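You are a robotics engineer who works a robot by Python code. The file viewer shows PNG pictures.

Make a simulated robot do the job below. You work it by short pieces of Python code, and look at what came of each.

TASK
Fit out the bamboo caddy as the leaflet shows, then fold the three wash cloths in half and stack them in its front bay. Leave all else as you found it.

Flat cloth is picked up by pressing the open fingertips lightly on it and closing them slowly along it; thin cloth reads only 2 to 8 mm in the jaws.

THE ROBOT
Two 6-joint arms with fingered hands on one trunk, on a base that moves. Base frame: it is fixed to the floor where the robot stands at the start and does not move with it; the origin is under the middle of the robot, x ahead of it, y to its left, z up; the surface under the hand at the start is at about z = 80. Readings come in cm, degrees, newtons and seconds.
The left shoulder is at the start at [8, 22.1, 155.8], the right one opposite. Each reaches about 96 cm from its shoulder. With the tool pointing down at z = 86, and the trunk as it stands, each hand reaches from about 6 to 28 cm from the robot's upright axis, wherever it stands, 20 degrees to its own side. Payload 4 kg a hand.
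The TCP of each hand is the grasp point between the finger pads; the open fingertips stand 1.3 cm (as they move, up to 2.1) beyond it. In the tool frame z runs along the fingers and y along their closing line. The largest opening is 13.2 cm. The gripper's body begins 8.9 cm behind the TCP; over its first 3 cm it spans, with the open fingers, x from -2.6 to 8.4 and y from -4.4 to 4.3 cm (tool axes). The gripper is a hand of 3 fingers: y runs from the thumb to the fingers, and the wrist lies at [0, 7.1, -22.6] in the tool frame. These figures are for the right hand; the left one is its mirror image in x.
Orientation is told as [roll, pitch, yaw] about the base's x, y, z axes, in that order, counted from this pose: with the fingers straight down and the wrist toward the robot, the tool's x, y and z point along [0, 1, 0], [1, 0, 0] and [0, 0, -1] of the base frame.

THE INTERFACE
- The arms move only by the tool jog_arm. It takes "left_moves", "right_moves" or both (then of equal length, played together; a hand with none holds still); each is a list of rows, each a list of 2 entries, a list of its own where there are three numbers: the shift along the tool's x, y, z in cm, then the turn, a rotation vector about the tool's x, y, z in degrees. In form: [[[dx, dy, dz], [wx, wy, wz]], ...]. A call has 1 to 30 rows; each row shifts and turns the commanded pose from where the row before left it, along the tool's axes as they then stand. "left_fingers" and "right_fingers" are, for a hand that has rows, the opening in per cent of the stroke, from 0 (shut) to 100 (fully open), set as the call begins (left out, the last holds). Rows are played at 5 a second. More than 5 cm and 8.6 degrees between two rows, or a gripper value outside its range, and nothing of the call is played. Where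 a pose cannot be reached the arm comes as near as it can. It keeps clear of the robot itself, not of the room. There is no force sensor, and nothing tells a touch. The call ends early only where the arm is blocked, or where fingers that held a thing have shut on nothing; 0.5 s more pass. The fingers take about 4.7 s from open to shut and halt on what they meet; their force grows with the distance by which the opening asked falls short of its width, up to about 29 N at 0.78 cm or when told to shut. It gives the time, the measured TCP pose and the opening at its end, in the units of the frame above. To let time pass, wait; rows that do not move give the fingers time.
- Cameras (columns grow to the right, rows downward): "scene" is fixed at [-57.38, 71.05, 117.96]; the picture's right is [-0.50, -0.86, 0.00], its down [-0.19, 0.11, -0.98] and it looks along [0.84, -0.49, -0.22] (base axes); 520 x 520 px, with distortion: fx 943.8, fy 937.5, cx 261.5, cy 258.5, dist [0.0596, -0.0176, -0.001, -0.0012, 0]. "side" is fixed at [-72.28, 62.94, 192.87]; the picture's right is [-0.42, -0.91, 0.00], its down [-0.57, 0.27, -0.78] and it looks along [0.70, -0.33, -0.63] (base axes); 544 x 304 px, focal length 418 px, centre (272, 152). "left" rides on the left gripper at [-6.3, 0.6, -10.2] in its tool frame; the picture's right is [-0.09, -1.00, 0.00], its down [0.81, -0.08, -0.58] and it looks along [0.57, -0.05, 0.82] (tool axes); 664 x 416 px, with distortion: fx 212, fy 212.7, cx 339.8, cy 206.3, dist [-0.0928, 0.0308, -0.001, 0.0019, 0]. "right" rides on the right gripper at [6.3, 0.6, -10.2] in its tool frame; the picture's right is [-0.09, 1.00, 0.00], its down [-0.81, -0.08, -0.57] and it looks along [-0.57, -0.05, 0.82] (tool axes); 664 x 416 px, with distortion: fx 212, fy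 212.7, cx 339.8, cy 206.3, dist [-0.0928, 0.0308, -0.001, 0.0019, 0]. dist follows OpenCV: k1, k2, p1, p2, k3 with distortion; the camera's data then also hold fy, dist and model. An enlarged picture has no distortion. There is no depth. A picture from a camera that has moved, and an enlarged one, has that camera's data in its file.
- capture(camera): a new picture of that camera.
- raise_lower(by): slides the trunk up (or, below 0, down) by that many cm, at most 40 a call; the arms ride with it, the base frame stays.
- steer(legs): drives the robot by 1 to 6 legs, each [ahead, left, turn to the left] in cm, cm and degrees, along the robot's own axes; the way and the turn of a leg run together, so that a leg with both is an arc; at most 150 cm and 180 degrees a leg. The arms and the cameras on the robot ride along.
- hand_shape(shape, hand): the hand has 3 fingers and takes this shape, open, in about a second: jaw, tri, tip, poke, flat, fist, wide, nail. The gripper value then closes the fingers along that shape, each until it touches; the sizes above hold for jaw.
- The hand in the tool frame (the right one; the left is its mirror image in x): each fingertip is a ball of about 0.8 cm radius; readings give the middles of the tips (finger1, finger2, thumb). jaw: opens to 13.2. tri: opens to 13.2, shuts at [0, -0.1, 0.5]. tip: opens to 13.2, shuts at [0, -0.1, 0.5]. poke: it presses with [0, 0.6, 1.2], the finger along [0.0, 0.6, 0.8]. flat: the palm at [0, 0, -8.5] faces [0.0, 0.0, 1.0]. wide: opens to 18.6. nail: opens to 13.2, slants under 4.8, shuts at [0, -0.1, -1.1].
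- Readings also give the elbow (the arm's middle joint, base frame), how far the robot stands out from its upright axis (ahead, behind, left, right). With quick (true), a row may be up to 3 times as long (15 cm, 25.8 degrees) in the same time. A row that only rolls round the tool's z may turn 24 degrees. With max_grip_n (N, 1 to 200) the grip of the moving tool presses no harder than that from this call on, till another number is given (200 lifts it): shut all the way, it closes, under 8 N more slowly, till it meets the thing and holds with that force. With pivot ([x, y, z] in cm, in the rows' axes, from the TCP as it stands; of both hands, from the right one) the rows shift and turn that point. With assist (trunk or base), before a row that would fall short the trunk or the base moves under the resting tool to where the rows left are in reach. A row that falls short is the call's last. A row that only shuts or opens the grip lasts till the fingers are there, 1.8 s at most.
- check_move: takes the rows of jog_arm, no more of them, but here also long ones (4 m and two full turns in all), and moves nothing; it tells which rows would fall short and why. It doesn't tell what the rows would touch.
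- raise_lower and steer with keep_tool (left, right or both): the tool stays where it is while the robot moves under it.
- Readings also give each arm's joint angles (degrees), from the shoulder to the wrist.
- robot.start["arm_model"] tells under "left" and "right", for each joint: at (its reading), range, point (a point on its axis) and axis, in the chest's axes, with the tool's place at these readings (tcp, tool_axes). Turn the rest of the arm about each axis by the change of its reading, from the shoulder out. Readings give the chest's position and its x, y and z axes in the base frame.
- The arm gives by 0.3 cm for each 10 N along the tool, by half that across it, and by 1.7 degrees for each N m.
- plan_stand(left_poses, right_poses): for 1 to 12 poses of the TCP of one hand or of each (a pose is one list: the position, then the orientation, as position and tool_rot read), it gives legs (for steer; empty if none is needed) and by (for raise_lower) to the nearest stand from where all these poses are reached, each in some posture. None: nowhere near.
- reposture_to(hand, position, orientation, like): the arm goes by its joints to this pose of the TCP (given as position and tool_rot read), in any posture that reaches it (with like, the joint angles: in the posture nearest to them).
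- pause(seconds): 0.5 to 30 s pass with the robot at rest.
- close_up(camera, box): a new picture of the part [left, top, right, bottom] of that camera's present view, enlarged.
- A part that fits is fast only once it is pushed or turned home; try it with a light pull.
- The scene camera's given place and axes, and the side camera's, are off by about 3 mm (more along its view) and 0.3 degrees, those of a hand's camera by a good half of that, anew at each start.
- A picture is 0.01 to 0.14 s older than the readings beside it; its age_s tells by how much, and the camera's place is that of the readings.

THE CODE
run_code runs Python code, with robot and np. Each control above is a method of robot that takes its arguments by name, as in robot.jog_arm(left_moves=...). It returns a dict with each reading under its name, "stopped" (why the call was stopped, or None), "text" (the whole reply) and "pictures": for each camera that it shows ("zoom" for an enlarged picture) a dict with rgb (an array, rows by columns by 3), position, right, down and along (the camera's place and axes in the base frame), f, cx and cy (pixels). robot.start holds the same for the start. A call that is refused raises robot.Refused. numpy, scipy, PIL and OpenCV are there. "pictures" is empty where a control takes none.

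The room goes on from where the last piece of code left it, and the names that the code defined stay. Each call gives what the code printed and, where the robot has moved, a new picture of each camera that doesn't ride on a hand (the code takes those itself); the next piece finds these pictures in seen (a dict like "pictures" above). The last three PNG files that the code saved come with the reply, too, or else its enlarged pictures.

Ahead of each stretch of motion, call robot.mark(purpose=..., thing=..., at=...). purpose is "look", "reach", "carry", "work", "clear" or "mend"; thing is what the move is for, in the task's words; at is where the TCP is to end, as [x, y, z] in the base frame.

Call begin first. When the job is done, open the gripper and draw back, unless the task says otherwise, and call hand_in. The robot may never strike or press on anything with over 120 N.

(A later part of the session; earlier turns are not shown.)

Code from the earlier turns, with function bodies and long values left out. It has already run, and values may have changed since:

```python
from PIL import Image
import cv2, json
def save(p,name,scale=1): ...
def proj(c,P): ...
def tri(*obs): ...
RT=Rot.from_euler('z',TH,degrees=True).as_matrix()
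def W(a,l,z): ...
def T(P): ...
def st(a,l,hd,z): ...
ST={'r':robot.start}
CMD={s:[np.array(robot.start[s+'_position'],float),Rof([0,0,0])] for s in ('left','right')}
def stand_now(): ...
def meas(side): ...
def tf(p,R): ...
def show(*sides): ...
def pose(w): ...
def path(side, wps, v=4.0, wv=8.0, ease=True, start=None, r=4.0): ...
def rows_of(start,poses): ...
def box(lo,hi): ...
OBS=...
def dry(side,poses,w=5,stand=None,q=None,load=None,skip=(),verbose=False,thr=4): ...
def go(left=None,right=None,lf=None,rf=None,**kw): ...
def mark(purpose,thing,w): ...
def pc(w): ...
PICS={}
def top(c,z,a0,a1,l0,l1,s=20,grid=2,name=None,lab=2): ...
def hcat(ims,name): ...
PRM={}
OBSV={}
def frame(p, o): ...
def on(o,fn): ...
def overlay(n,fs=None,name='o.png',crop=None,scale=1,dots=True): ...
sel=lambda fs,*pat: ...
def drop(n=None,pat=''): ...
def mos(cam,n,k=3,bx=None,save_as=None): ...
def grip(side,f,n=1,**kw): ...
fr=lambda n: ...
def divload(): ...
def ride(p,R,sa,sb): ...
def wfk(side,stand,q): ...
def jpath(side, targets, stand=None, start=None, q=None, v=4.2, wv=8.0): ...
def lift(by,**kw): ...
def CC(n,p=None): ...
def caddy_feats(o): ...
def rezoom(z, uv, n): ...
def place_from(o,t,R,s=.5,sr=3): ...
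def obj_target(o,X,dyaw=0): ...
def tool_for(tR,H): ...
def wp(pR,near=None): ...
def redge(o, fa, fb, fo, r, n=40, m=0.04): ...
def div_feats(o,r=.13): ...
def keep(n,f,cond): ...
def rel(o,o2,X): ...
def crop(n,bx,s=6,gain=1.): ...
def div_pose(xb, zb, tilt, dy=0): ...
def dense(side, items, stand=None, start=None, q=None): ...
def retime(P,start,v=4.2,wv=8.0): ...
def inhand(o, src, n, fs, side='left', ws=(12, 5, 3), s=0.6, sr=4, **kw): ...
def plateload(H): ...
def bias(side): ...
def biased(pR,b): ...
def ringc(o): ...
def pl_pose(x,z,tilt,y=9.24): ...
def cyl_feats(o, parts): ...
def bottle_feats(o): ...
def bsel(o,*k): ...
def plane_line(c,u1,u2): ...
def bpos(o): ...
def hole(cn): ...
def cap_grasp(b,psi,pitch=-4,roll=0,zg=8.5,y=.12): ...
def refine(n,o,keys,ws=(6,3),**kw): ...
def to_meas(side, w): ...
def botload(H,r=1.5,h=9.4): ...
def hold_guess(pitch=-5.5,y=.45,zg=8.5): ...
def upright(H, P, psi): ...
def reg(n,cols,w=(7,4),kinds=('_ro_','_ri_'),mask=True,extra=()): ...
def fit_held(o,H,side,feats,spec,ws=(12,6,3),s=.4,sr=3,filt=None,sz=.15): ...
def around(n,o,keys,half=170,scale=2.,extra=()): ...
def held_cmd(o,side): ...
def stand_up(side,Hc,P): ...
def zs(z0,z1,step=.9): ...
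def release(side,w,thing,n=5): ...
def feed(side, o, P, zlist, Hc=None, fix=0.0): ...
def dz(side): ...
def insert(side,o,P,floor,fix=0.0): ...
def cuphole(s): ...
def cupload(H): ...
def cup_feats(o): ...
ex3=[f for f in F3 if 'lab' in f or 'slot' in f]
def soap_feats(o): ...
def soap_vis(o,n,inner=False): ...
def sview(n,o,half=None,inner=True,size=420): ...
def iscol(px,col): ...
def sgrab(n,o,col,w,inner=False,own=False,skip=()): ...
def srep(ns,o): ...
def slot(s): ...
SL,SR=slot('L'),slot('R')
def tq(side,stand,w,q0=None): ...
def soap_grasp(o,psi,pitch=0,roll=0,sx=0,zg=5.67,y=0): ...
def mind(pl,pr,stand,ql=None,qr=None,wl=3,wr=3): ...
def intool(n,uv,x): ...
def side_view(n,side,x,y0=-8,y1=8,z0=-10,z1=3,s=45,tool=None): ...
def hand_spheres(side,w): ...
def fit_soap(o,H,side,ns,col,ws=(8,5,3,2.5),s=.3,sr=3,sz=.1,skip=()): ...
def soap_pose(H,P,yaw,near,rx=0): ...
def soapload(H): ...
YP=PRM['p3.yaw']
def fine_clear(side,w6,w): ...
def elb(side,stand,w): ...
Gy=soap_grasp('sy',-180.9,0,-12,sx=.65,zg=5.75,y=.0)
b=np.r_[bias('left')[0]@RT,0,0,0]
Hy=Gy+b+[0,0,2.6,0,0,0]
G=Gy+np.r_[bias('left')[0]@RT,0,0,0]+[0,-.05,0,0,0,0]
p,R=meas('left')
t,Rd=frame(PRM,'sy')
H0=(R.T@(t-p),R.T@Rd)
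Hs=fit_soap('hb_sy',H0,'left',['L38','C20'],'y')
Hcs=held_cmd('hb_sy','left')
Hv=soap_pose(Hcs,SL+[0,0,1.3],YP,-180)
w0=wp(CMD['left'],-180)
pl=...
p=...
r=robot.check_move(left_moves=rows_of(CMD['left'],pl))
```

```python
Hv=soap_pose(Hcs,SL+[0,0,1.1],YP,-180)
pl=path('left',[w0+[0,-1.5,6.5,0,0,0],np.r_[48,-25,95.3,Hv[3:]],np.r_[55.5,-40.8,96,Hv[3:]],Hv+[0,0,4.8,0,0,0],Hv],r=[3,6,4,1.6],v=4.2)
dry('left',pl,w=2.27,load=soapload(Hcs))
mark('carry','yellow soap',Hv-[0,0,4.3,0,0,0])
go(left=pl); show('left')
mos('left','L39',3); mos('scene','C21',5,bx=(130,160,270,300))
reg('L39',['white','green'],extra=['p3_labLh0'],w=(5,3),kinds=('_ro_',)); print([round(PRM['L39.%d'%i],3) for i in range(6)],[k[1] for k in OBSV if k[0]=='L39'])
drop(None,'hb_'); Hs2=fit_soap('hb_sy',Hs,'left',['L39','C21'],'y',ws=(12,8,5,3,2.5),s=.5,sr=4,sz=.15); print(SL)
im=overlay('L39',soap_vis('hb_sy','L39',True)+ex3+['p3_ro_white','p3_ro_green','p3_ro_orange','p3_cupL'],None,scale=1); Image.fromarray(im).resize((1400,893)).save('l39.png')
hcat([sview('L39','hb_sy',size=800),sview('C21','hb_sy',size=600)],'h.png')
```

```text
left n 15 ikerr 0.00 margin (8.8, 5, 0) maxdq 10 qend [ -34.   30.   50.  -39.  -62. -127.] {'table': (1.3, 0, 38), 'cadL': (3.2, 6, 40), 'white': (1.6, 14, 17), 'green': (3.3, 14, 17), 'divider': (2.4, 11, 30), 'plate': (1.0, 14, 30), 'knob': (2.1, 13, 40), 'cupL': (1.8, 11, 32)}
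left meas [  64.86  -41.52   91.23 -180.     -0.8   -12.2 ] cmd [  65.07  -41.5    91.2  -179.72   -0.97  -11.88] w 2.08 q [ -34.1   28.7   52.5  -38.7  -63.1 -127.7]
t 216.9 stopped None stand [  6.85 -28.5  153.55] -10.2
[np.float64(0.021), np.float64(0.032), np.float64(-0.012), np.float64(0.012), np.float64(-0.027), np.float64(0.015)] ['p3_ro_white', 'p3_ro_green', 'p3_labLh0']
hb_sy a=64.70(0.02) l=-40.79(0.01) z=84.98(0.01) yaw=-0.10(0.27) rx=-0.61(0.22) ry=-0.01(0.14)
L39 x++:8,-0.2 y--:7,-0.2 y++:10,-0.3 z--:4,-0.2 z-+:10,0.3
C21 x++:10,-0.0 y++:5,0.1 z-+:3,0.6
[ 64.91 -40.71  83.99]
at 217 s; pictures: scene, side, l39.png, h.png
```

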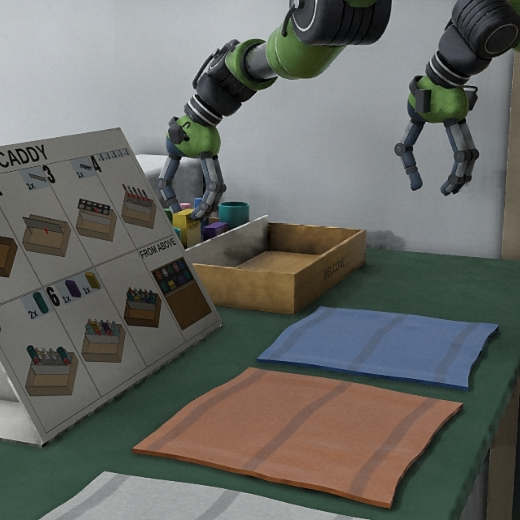

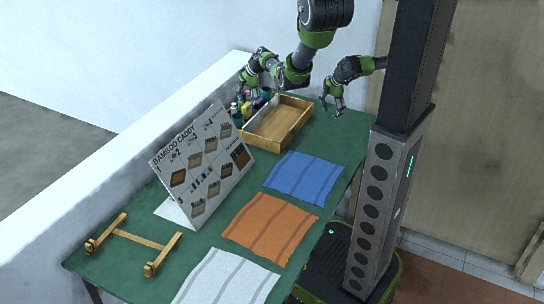

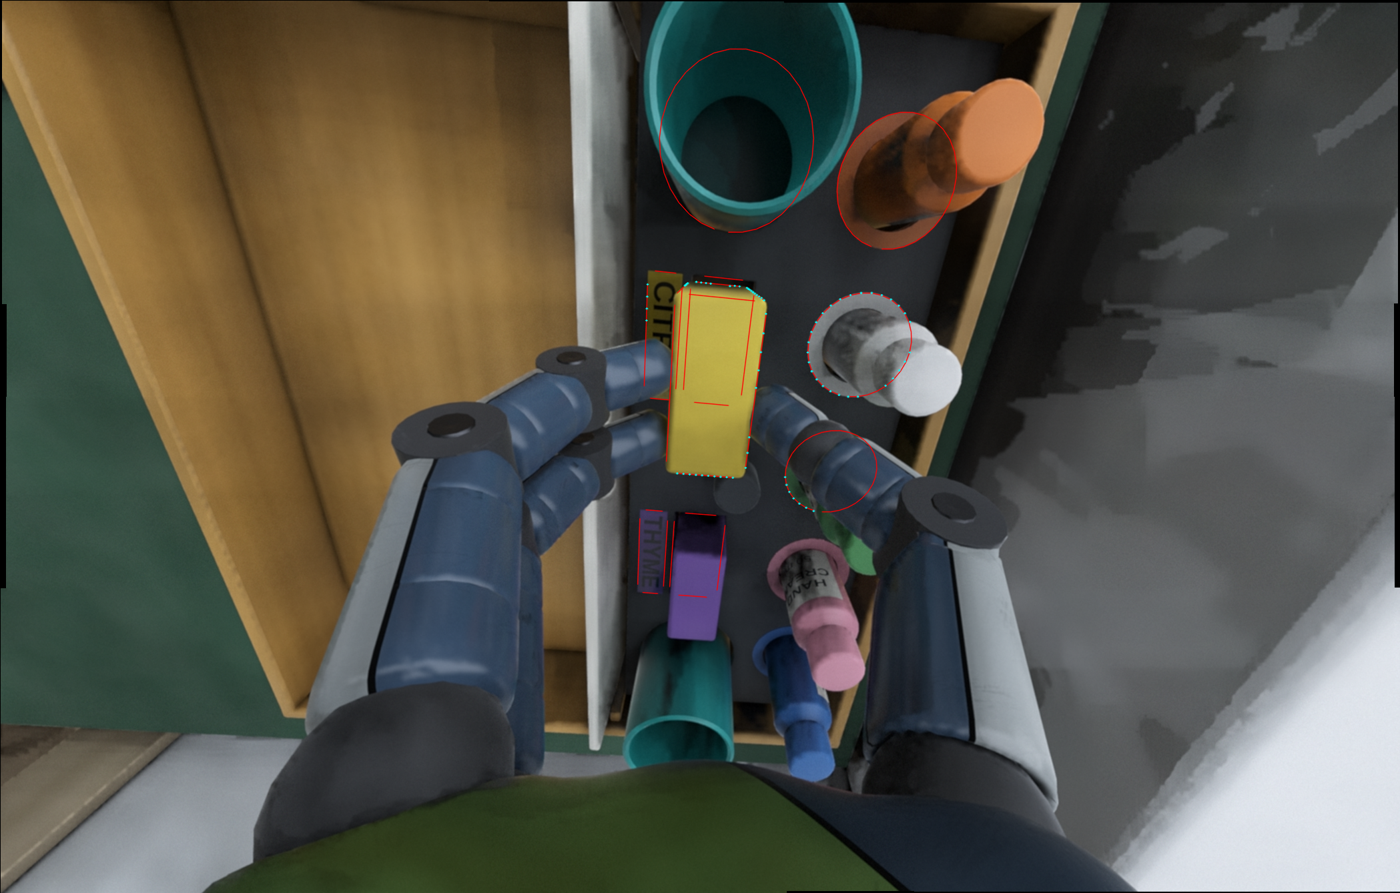

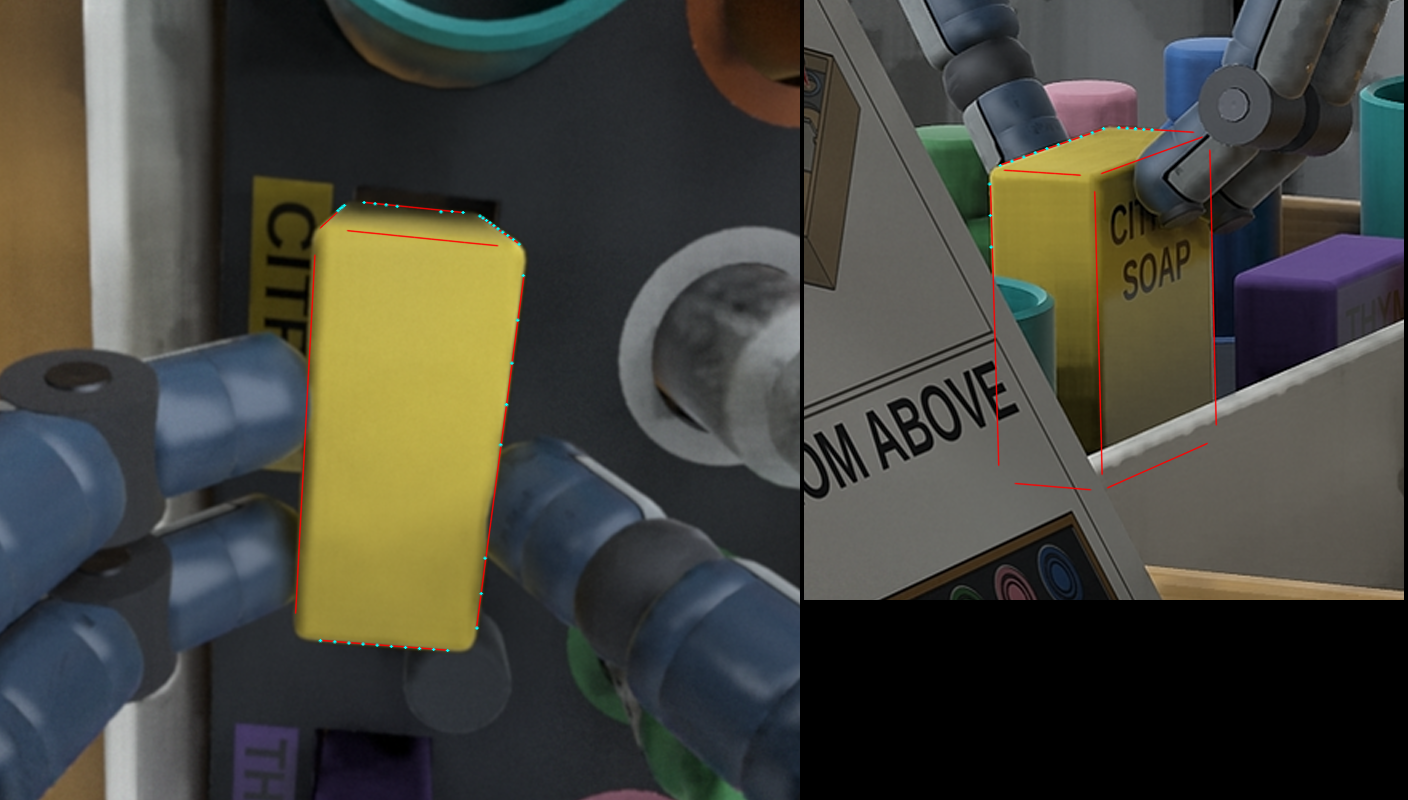

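```python
Fm=soap_pose(Hs2,np.r_[SL[:2],80.78],YP,-180); print(Fm,fine_clear('left',Fm,2.1),fine_clear('left',Fm,2.85))
d0=dz('left'); ps=feed('left','hb_sy',SL,[84.7,84.3,84.05,83.8,83.45,83.0]+zs(83.0,80.66))
mark('carry','yellow soap',Fm)
go(left=ps[:6]); ld=dz('left')-d0; print('load',round(ld,2),ST['r']['left_grip_width'])
mos('left','L40',3)
drop(None,'hb_'); Hs5=fit_soap('hb_sy',Hs2,'left',['L40'],'y',ws=(5,3,2.5),s=.3,sr=1,sz=.1,skip=('y--',))
print(Hs2[0].round(2),Hs5[0].round(2))
if abs(ld)<.15 and PRM['hb_sy.z']<83.4:
    go(left=ps[6:]); print('load at floor',round(dz('left')-d0,2)); show('left')
    mos('left','L41',3); mos('scene','C22',5,bx=(130,160,270,300))
    drop(None,'hb_'); Hs6=fit_soap('hb_sy',Hs5,'left',['L41'],'y',ws=(5,3,2.5),s=.3,sr=1,sz=.1,skip=('y--',))
    hcat([sview('L41','hb_sy',size=800),sview('C22','hb_sy',size=600)],'h.png')
else: hcat([sview('L40','hb_sy',size=800)],'h.png')
```

```text
[  65.    -41.44   87.03 -180.19   -0.19  -12.2 ] {'div': 0.6, 'white': 0.54} {'div': 0.36, 'white': 0.42}
load 0.04 2.08
hb_sy a=64.93(0.02) l=-40.67(0.02) z=83.04(0.03) yaw=-0.02(0.30) rx=-0.47(0.25) ry=-0.10(0.24)
L40 x++:8,0.1 y++:10,0.0 z--:10,-0.1 z-+:10,-0.0
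[0.6  0.07 6.27] [0.57 0.09 6.27]
load at floor 0.08
left meas [  65.07  -41.47   86.99 -179.9    -0.8   -12.2 ] cmd [  65.25  -41.42   86.88 -179.72   -0.97  -11.88] w 2.11 q [ -33.9   33.2   37.2  -43.   -54.8 -119.6]
t 220.0 stopped None stand [  6.83 -28.5  153.56] -10.19
hb_sy a=64.89(0.03) l=-40.67(0.02) z=80.78(0.02) yaw=0.14(0.24) rx=-0.25(0.28) ry=0.19(0.27)
L41 x-+:4,-0.8 x++:8,0.3 y++:10,0.1 z--:6,0.2 z-+:9,0.0
at 220 s; pictures: scene, side, h.png
```

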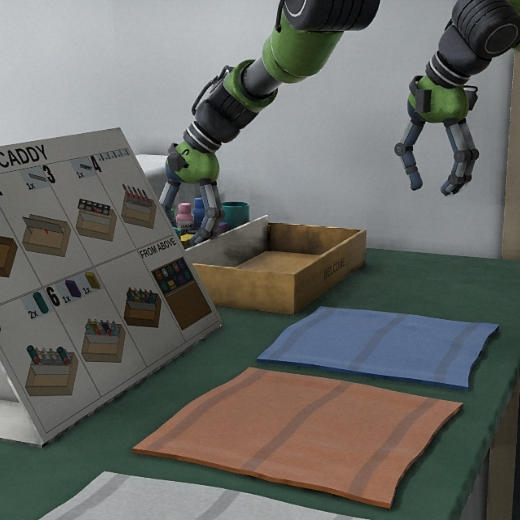

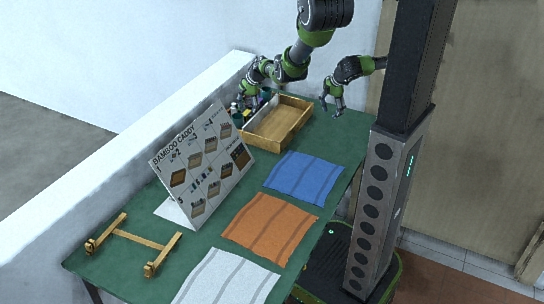

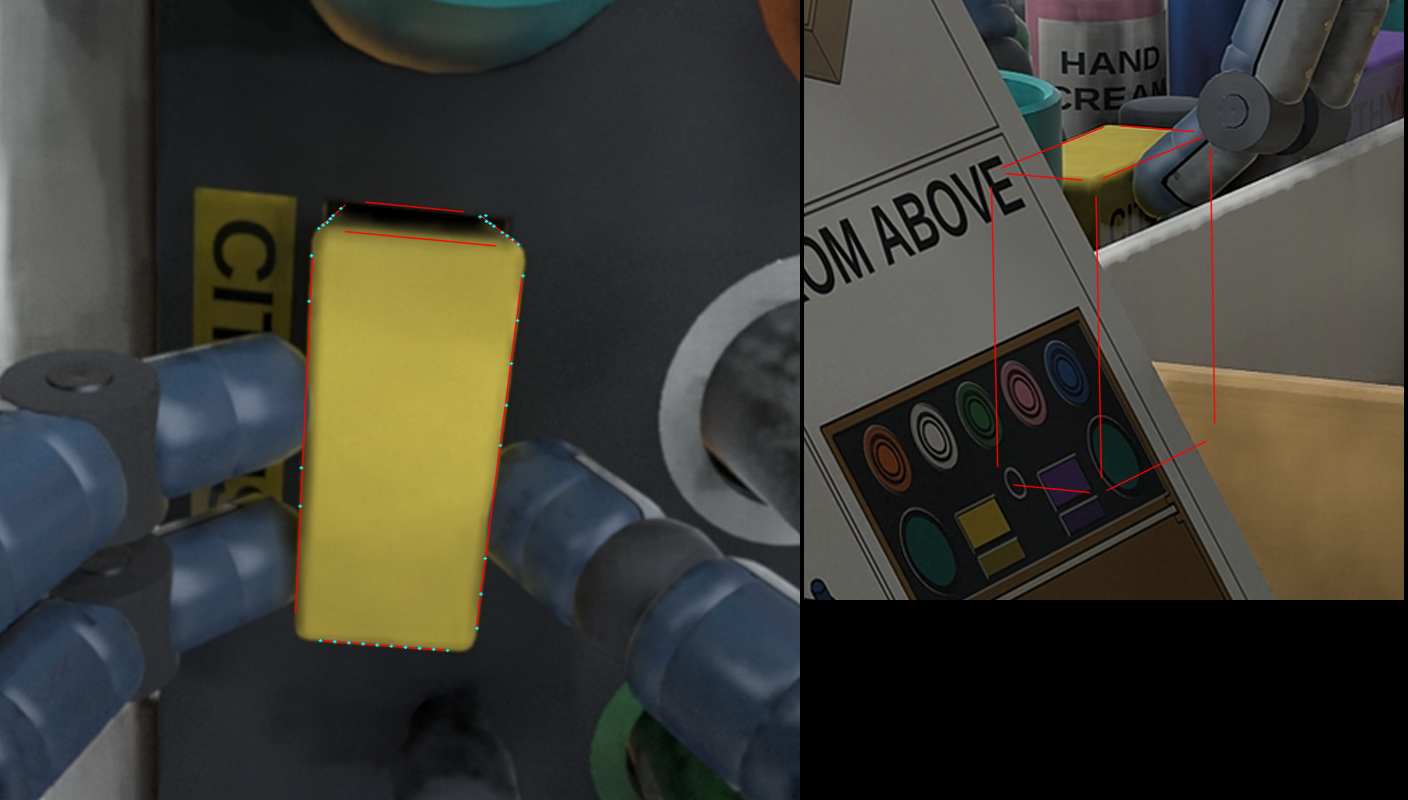

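```python
def cmask(im,col):
    im=cv2.GaussianBlur(np.array(im,'float32'),(0,0),1.2); r,g,b=im[...,0],im[...,1],im[...,2]
    if col=='blue': return (b>g*1.2)&(b>r*1.35)&(b>55)
    if col=='orange': return (r>g*1.25)&(r>b*1.4)&(r>60)
    return (r>100)&(g>100)&(b>100)&(g<r*1.3)
def outline(n,col,a0,a1,l0,l1,z=80.48,s=20):
    im=top(CC(n),z,a0,a1,l0,l1,s=s,grid=0); m=cmask(im,col).astype('uint8'); m=cv2.morphologyEx(m,cv2.MORPH_OPEN,np.ones((5,5)))
    k,lab,stt,_=cv2.connectedComponentsWithStats(m); m=lab==1+np.argmax(stt[1:,4]); return m,im
def edges(m,a1,l1,ls,As,s=20):
    for l in ls:
        r=np.where(m[:,int((l1-l)*s)])[0]
        if len(r): print('  l %.1f: a %.2f..%.2f mid %.2f'%(l,a1-r.max()/s,a1-r.min()/s,a1-(r.max()+r.min())/2/s))
    for a in As:
        r=np.where(m[int((a1-a)*s)])[0]
        if len(r): print('  a %.1f: l %.2f..%.2f'%(a,l1-r.max()/s,l1-r.min()/s))
for n in ('S6','R30'):
    m,im=outline(n,'blue',11,42,-36,-5); print(n); edges(m,42,-5,[-9,-12,-16,-20.5,-25,-29,-32],[16,27,38])
OBS['yellowS']=box((63.7,-43.3,80),(66.1,-38.1,87.2))
w0=wp(CMD['left'],-180); wr=wp(CMD['right'],180)
PLb=np.array([26.5,-12.1,85,-180,-1,0]); PRb=np.array([26.5,-29.1,85,180,-1,0])
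pl=path('left',[w0+[0,-.8,6.8,0,0,0],np.r_[50,-33,94.5,-180,0,-6],PLb+[2,-1.5,6,0,0,0],PLb],r=[3,6,4],v=4.2)
pr=path('right',[PRb+[0,-2,5,0,0,0],PRb],r=4,v=3); pr=[tuple(CMD['right'])]*(len(pl)-len(pr))+pr
dry('left',pl,w=2.85,skip=('yellowS',)); dry('right',pr,w=4.1); print(mind(pl,pr,stand_now()))
dn=lambda P:[pose(P-[0,0,3.4,0,0,0])]
r=robot.check_move(left_moves=rows_of(CMD['left'],pl+dn(PLb)),right_moves=rows_of(CMD['right'],pr+dn(PRb))); print(r['text'][:600])
```

```text
S6
  l -9.0: a 13.80..39.10 mid 26.45
  l -12.0: a 14.40..39.25 mid 26.82
  l -16.0: a 14.50..39.65 mid 27.07
  l -20.5: a 14.50..40.05 mid 27.27
  l -25.0: a 14.75..39.70 mid 27.23
  l -29.0: a 14.55..39.40 mid 26.98
  l -32.0: a 14.20..39.40 mid 26.80
  a 16.0: l -33.20..-7.75
  a 27.0: l -33.65..-7.75
  a 38.0: l -32.95..-7.50
R30
  l -9.0: a 18.70..39.10 mid 28.90
  l -12.0: a 18.00..39.25 mid 28.62
  l -16.0: a 17.55..39.65 mid 28.60
  l -20.5: a 23.60..40.10 mid 31.85
  l -25.0: a 22.85..39.70 mid 31.27
  l -29.0: a 21.65..39.35 mid 30.50
  l -32.0: a 21.60..39.45 mid 30.52
  a 27.0: l -33.70..-8.40
  a 38.0: l -33.00..-8.15
left n 16 ikerr 0.00 margin (17.1, 1, 13) maxdq 16 qend [-64. -48. 113. -44. -61. -85.] {'table': (3.7, 15, 23), 'white': (0.0, 0, 11), 'green': (2.0, 0, 11), 'divider': (1.4, 0, 15), 'plate': (2.8, 0, 21), 'knob': (3.0, 0, 21), 'cupL': (3.3, 0, 22)}
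right n 16 ikerr 0.00 margin (14.4, 2, 6) maxdq 6 qend [ -79.  -19.  100.  -39.  -69. -101.] {'table': (3.7, 15, 23)}
[11.2, 11.0, 11.1, 10.6, 10.0, 9.6, 8.8, 7.6, 6.8, 6.0, 5.6, 5.2, 5.5, 6.1, 6.0, 6.0]
every row is in reach
left fingertips at the last pose, as now bent (base frame): [[26.0, 6.4, 81.2], [27.5, 4.5, 81.2], [29.7, 7.7, 81.2]]
right fingertips at the last pose, as now bent (base frame): [[37.3, -9.6, 81.0], [35.8, -7.7, 81.0], [41.1, -5.2, 81.0]]
at 220 s; pictures: scene, side
```

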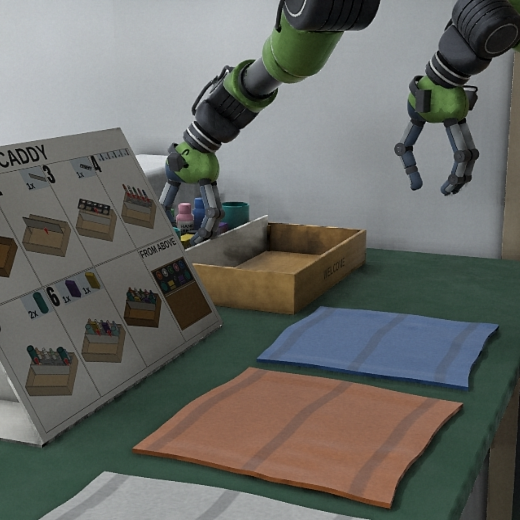

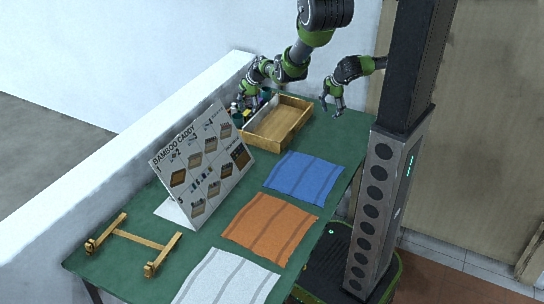

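```python
PLb=np.array([26.6,-12.3,84,-180,-1,0]); PRb=np.array([26.6,-29.3,84,180,-1,0])
release('left',2.8,'yellow soap',n=2); print(ST['r']['left_grip_width'])
pl=path('left',[w0+[0,-.8,6.8,0,0,0],np.r_[50,-33,94.5,-180,0,-6],PLb+[2,-1,6.5,0,0,0],PLb],r=[3,6,4],v=4.2)
pr=path('right',[PRb+[0,-2,5,0,0,0],PRb],r=4,v=3); pr=[tuple(CMD['right'])]*(len(pl)-len(pr))+pr
mark('reach','blue wash cloth',PLb-[0,0,2.3,0,0,0])
go(left=pl,right=pr); show()
print(ST['r']['left_fingertips'],ST['r']['right_fingertips'])
mos('left','L42',3); mos('right','R31',3)
Image.fromarray(np.vstack([cv2.resize(PICS[n]['rgb'].astype('uint8'),(1100,702),interpolation=cv2.INTER_AREA) for n in ('L42','R31')])).save('h.png')
```

```text
2.78
left meas [ 26.48 -12.05  84.11 179.9   -0.8    0.  ] cmd [  26.6  -12.3   84.  -180.    -1.     0. ] w 2.82 q [-69.  -47.1 111.  -44.  -63.4 -80.6]
right meas [  26.58  -29.34   83.89 -180.     -0.7     0.  ] cmd [ 26.6 -29.3  84.  180.   -1.    0. ] w 4.06 q [-78.8 -19.6  98.3 -39.6 -67.8 -99.5]
t 225.8 stopped None stand [  6.69 -28.2  153.55] -10.2
[[-1.18, 2.28, 0.5], [1.19, 2.28, 0.49], [0.02, -2.3, 0.39]] [[1.25, 2.74, 0.5], [-1.22, 2.75, 0.45], [0.01, -2.89, 0.44]]
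at 226 s; pictures: scene, side, h.png
```

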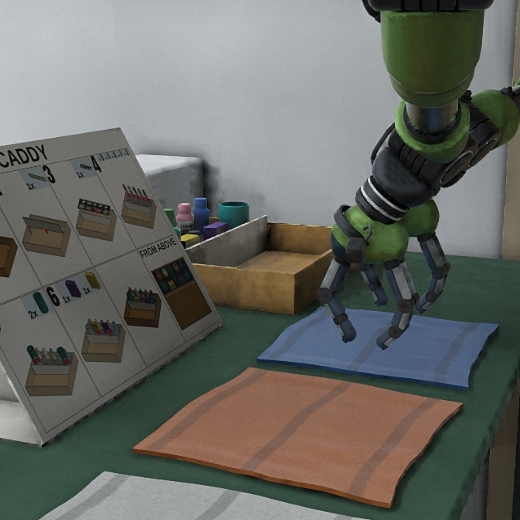

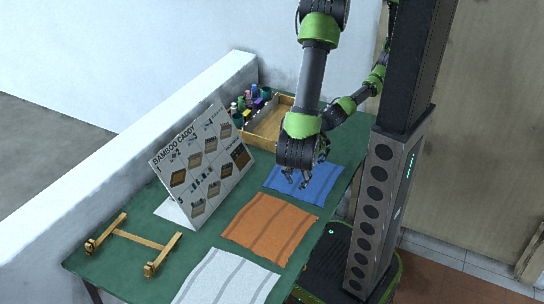

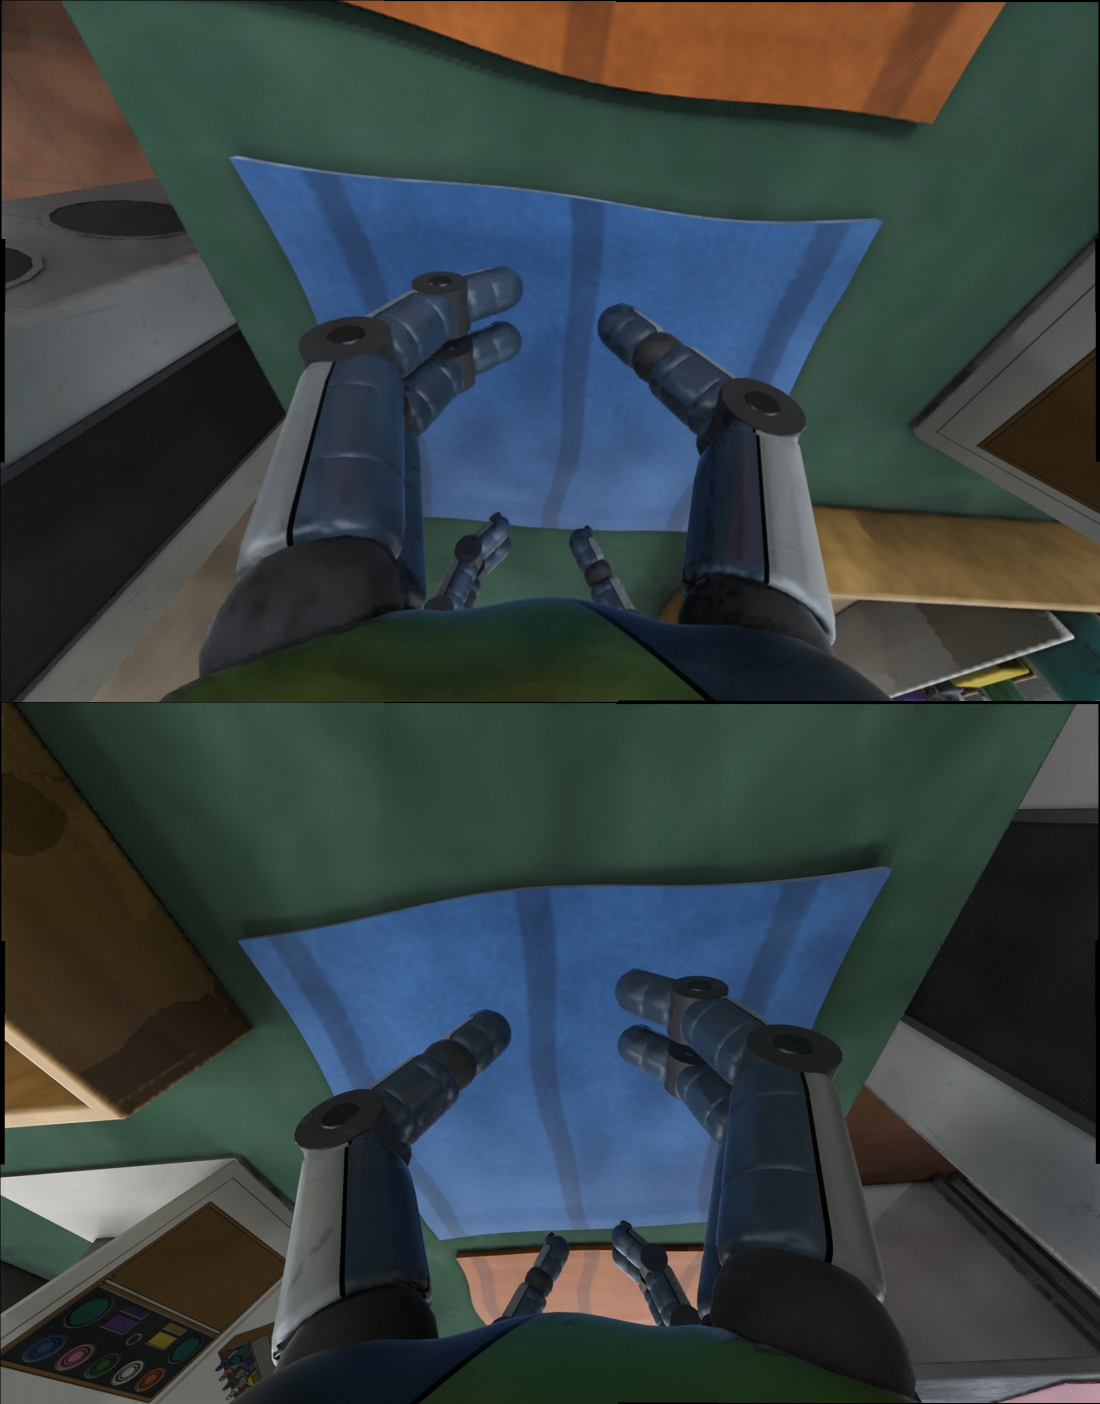

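```python
bl=np.r_[bias('left')[0]@RT,0,0,0]; br=np.r_[bias('right')[0]@RT,0,0,0]; print(bl,br)
zl=[83.6,83.0,82.5,82.1,81.85,81.7,81.58]
mk=lambda P,b,zz:[pose(np.r_[P[:2],z,P[3:]]+b) for z in zz]
mark('reach','blue wash cloth',PLb-[0,0,2.4,0,0,0])
go(left=mk(PLb,bl,zl),right=mk(PRb,br,zl),lf=pc(4.8),rf=pc(4.8)); show()
print(ST['r']['left_fingertips'],ST['r']['right_fingertips'])
mos('scene','C23',6,bx=(300,280,460,380)); save(PICS['C23'],'c.png',1.4)
```

```text
[ 0.12 -0.25 -0.11  0.    0.    0.  ] [0.02 0.04 0.11 0.   0.   0.  ]
left meas [ 26.57 -12.33  81.69 179.9   -0.8   -0.1 ] cmd [  26.72  -12.55   81.47 -180.     -1.      0.  ] w 4.8 q [-68.5 -44.7 105.7 -45.2 -61.  -78.7]
right meas [  26.68  -29.31   81.68 -180.     -0.7     0.1 ] cmd [ 26.62 -29.26  81.69 180.    -1.     0.  ] w 4.8 q [-78.7 -18.3  93.5 -40.6 -65.  -97.1]
t 227.8 stopped None stand [  6.67 -28.24 153.57] -10.2
[[-1.27, 3.14, 0.5], [1.22, 3.27, 0.52], [0.04, -3.3, 0.39]] [[1.21, 3.22, 0.5], [-1.15, 3.24, 0.53], [-0.03, -3.34, 0.45]]
at 228 s; pictures: scene, side, c.png
```

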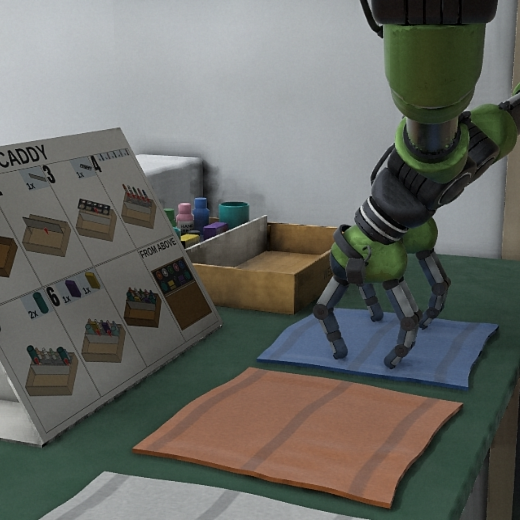

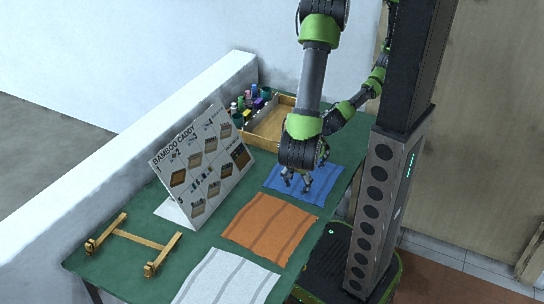

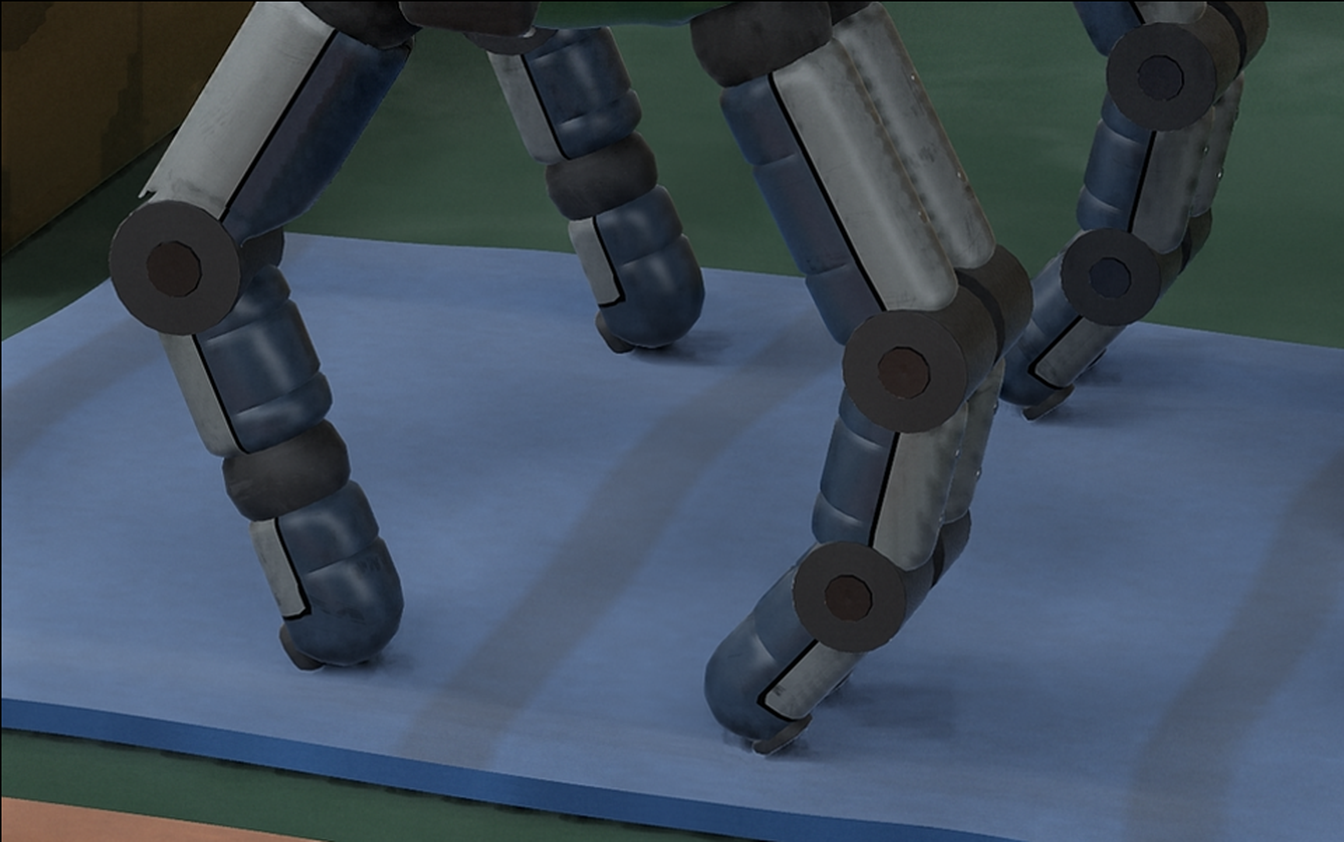

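```python
mos('left','L43',3); mos('right','R32',3)
def patch(n,P,half=40,s=5):
    c=CC(n); uv=proj(c,W(*P)); x0,y0=int(uv[0])-half,int(uv[1])-half; im=crop(n,(x0,y0,x0+2*half,y0+2*half),s,1.3).copy()
    for dzz,col in ((0,(255,0,0)),(-.45,(255,255,0))):
        u=(proj(c,W(P[0],P[1],P[2]+dzz))-[x0,y0]+.5)*s; cv2.circle(im,tuple(u.astype(int).tolist()),3,col,1)
    cv2.putText(im,'%s %d,%d'%(n,x0,y0),(3,14),0,.5,(255,255,255),1); return im
P=(39.05,-8.05,80.48)
hcat([patch(n,P) for n in ('L42','L29','R30','C20')],'h.png')
```

```text
at 228 s; pictures: h.png
```

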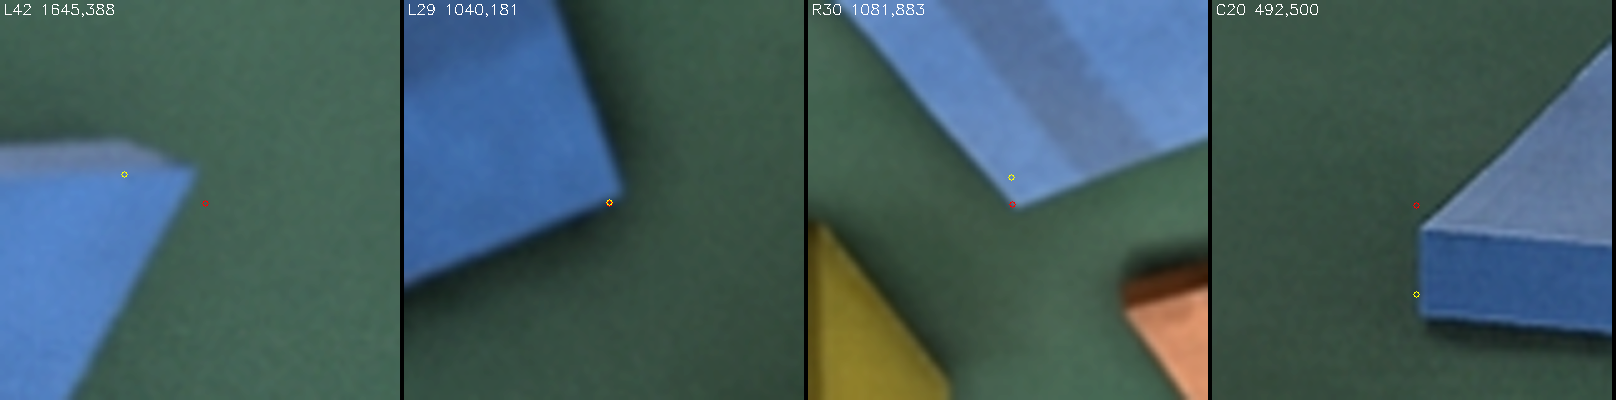

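```python
f=lambda x0,y0,u,v:np.array([x0+u/5-.5,y0+v/5-.5])
P,e=tri((CC('L42'),f(1645,388,197,167)),(CC('L29'),f(1040,181,624-404,195)),(CC('R30'),f(1081,883,1016-808,210)),(CC('C20'),f(492,500,1421-1212,229))); print(T(P),e)
P,e=tri((CC('L42'),f(1645,388,127,138)),(CC('C20'),f(492,500,1421-1212,317))); print(T(P),e)
hcat([side_view('C23','left',-1.2,y0=0,y1=6,z0=-2,z1=3,s=110),side_view('C23','left',0,y0=-6,y1=0,z0=-2,z1=3,s=110)],'h.png')
Image.fromarray(np.vstack([crop(n,(750,380,1350,760),2,1.4) for n in ('L43','R32')])).save('h2.png')
```

```text
[39.01 -7.92 80.44] [0.04 0.02 0.07 0.05]
[38.98 -7.91 79.98] [0.02 0.02]
at 228 s; pictures: h.png, h2.png
```

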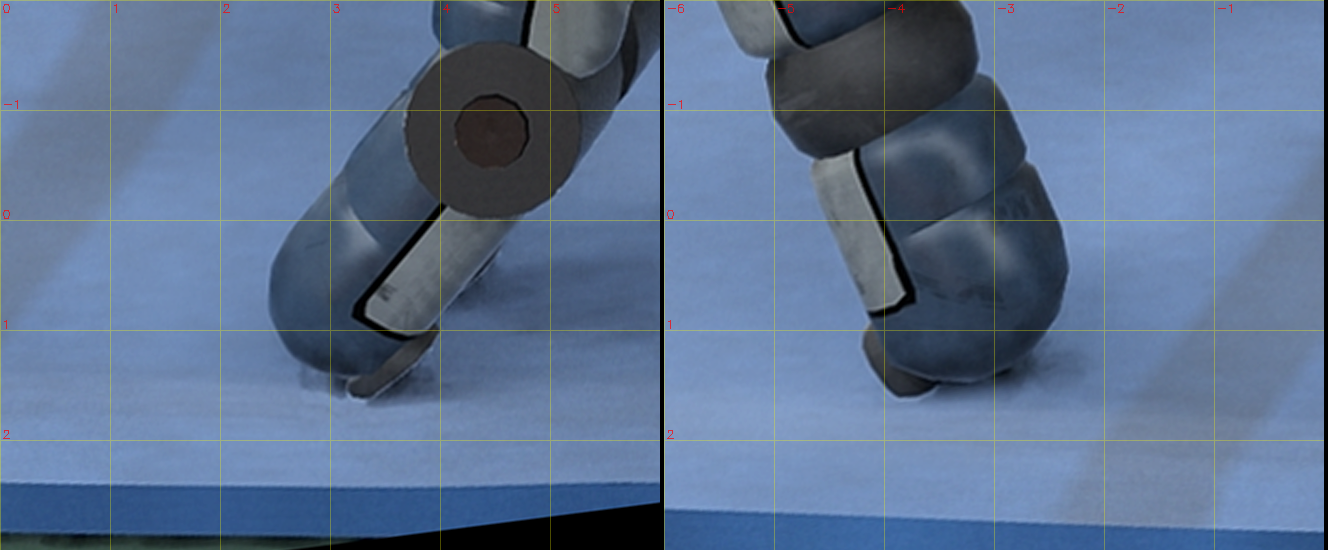

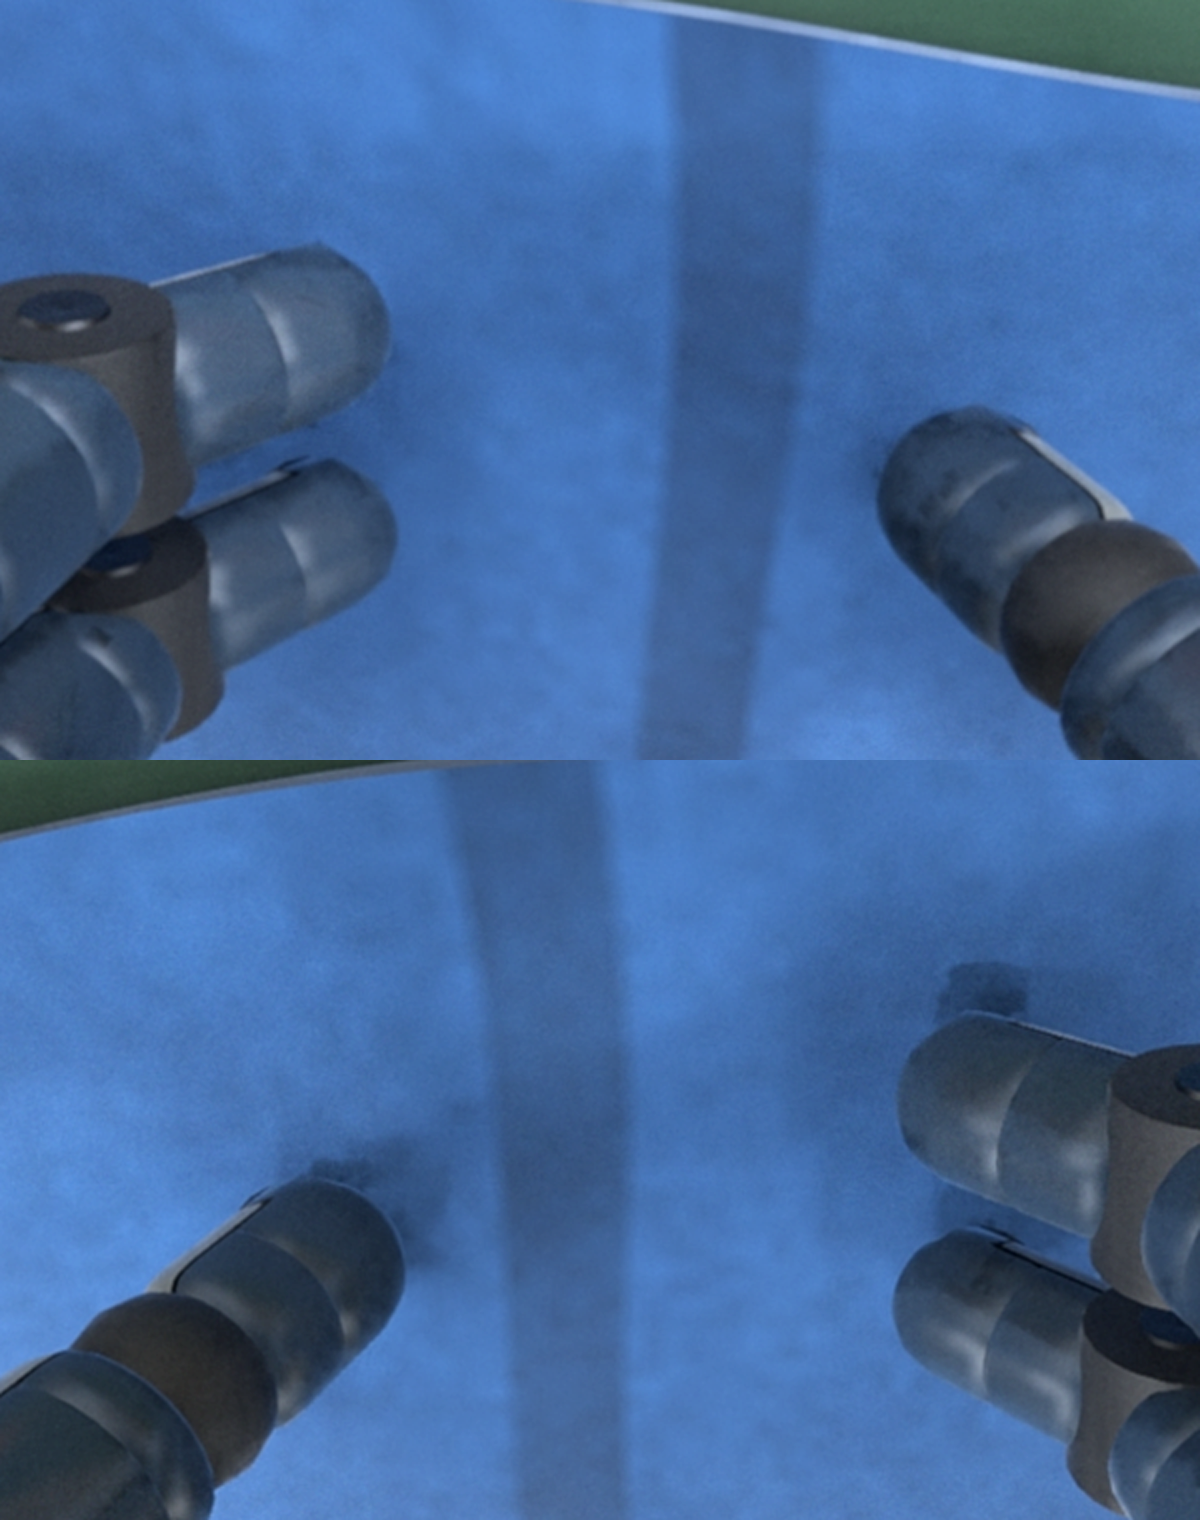

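```python
mark('work','blue wash cloth',PLb-[0,0,2.4,0,0,0])
go(left=mk(PLb,bl,[81.38]),right=mk(PRb,br,[81.38])); show()
print(ST['r']['left_fingertips'],ST['r']['right_fingertips'])
mos('scene','C24',6,bx=(300,280,460,380)); save(PICS['C24'],'c.png',1.4)
```

```text
left meas [ 26.58 -12.33  81.64 179.8   -0.8   -0.1 ] cmd [  26.72  -12.55   81.27 -180.     -1.      0.  ] w 4.77 q [-67.9 -44.7 105.6 -45.2 -60.6 -79.1]
right meas [  26.66  -29.32   81.65 -180.     -0.6     0.  ] cmd [ 26.62 -29.26  81.49 180.    -1.     0.  ] w 4.74 q [-78.8 -18.4  93.4 -40.8 -64.9 -96.9]
t 228.4 stopped None stand [  6.63 -28.26 153.58] -10.2
[[-1.27, 3.14, 0.5], [1.22, 3.27, 0.52], [0.04, -3.3, 0.39]] [[1.21, 3.22, 0.5], [-1.15, 3.24, 0.53], [-0.03, -3.34, 0.45]]
at 228 s; pictures: scene, side, c.png
```

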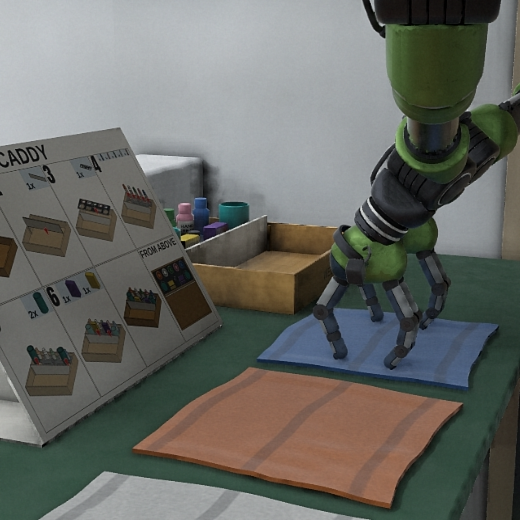

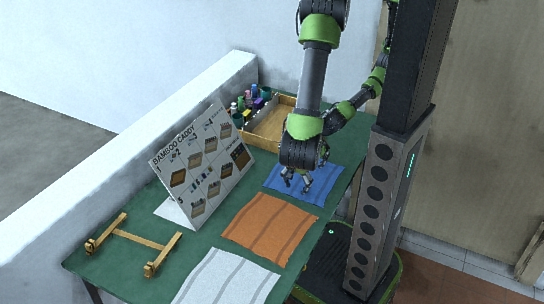

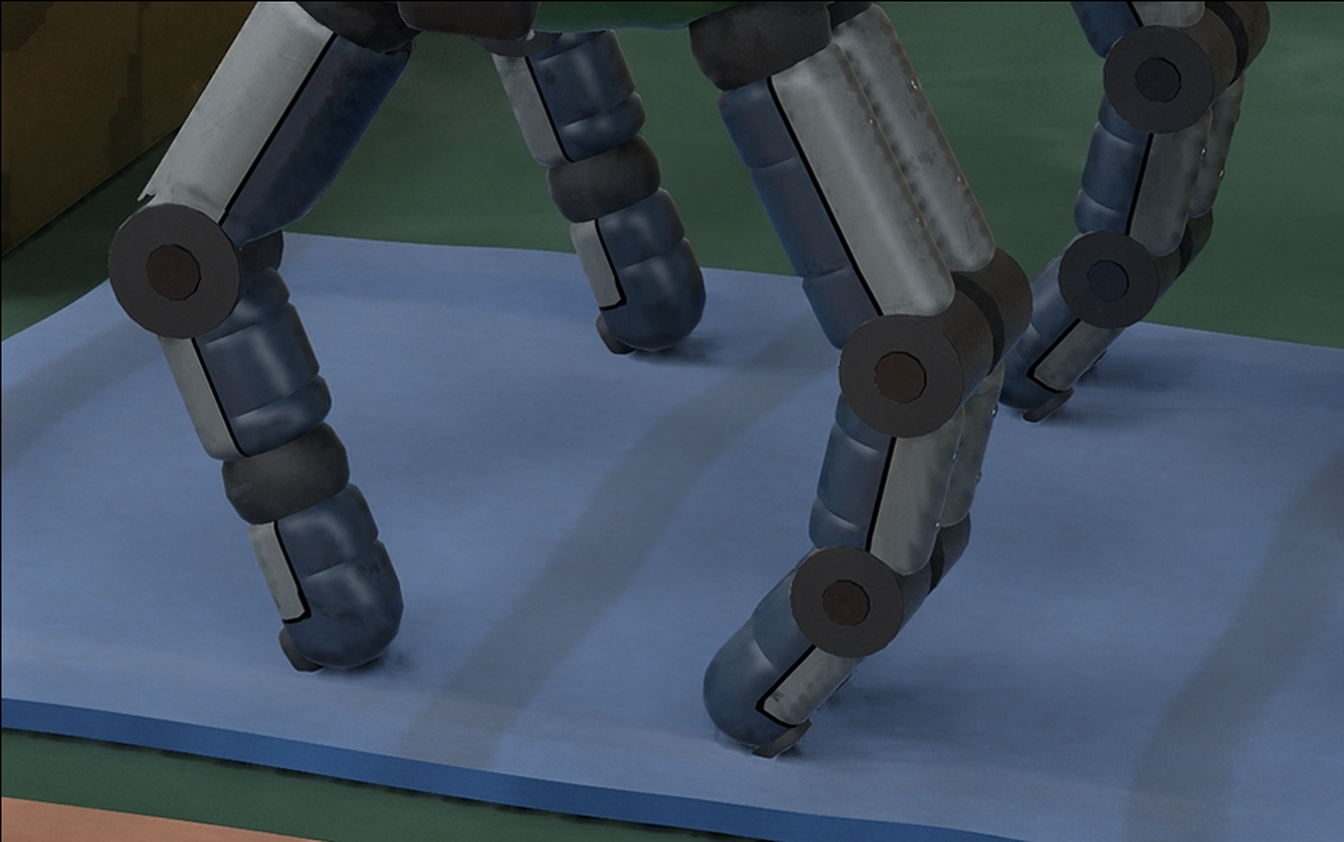

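```python
mark('work','blue wash cloth',PLb-[0,0,2.4,0,0,0])
go(left=[tuple(CMD['left'])],right=[tuple(CMD['right'])],lf=0,rf=0,max_grip_n=7.5); show()
print(ST['r']['left_fingertips'],ST['r']['right_fingertips'])
mos('scene','C25',4,bx=(250,270,510,400)); save(PICS['C25'],'c.png',1.3)
mos('left','L44',3); mos('right','R33',3)
Image.fromarray(np.vstack([cv2.resize(PICS[n]['rgb'].astype('uint8'),(1100,702),interpolation=cv2.INTER_AREA) for n in ('L44','R33')])).save('h.png')
```

```text
left meas [ 26.52 -12.33  81.56 179.9   -0.9    0.  ] cmd [  26.72  -12.55   81.27 -180.     -1.      0.  ] w 3.14 q [-68.  -44.6 105.5 -45.1 -60.6 -79. ]
right meas [  26.61  -29.23   81.52 -180.     -0.7    -0.1 ] cmd [ 26.62 -29.26  81.49 180.    -1.     0.  ] w 3.14 q [-78.8 -18.3  93.1 -40.7 -64.8 -96.8]
t 230.7 stopped None stand [  6.63 -28.22 153.55] -10.19
[[-1.2, 2.34, 0.39], [1.21, 1.65, 0.39], [0.02, -2.21, 0.25]] [[1.19, 1.79, 0.45], [-1.17, 1.73, 0.39], [-0.07, -2.29, 0.22]]
at 231 s; pictures: scene, side, c.png, h.png
```

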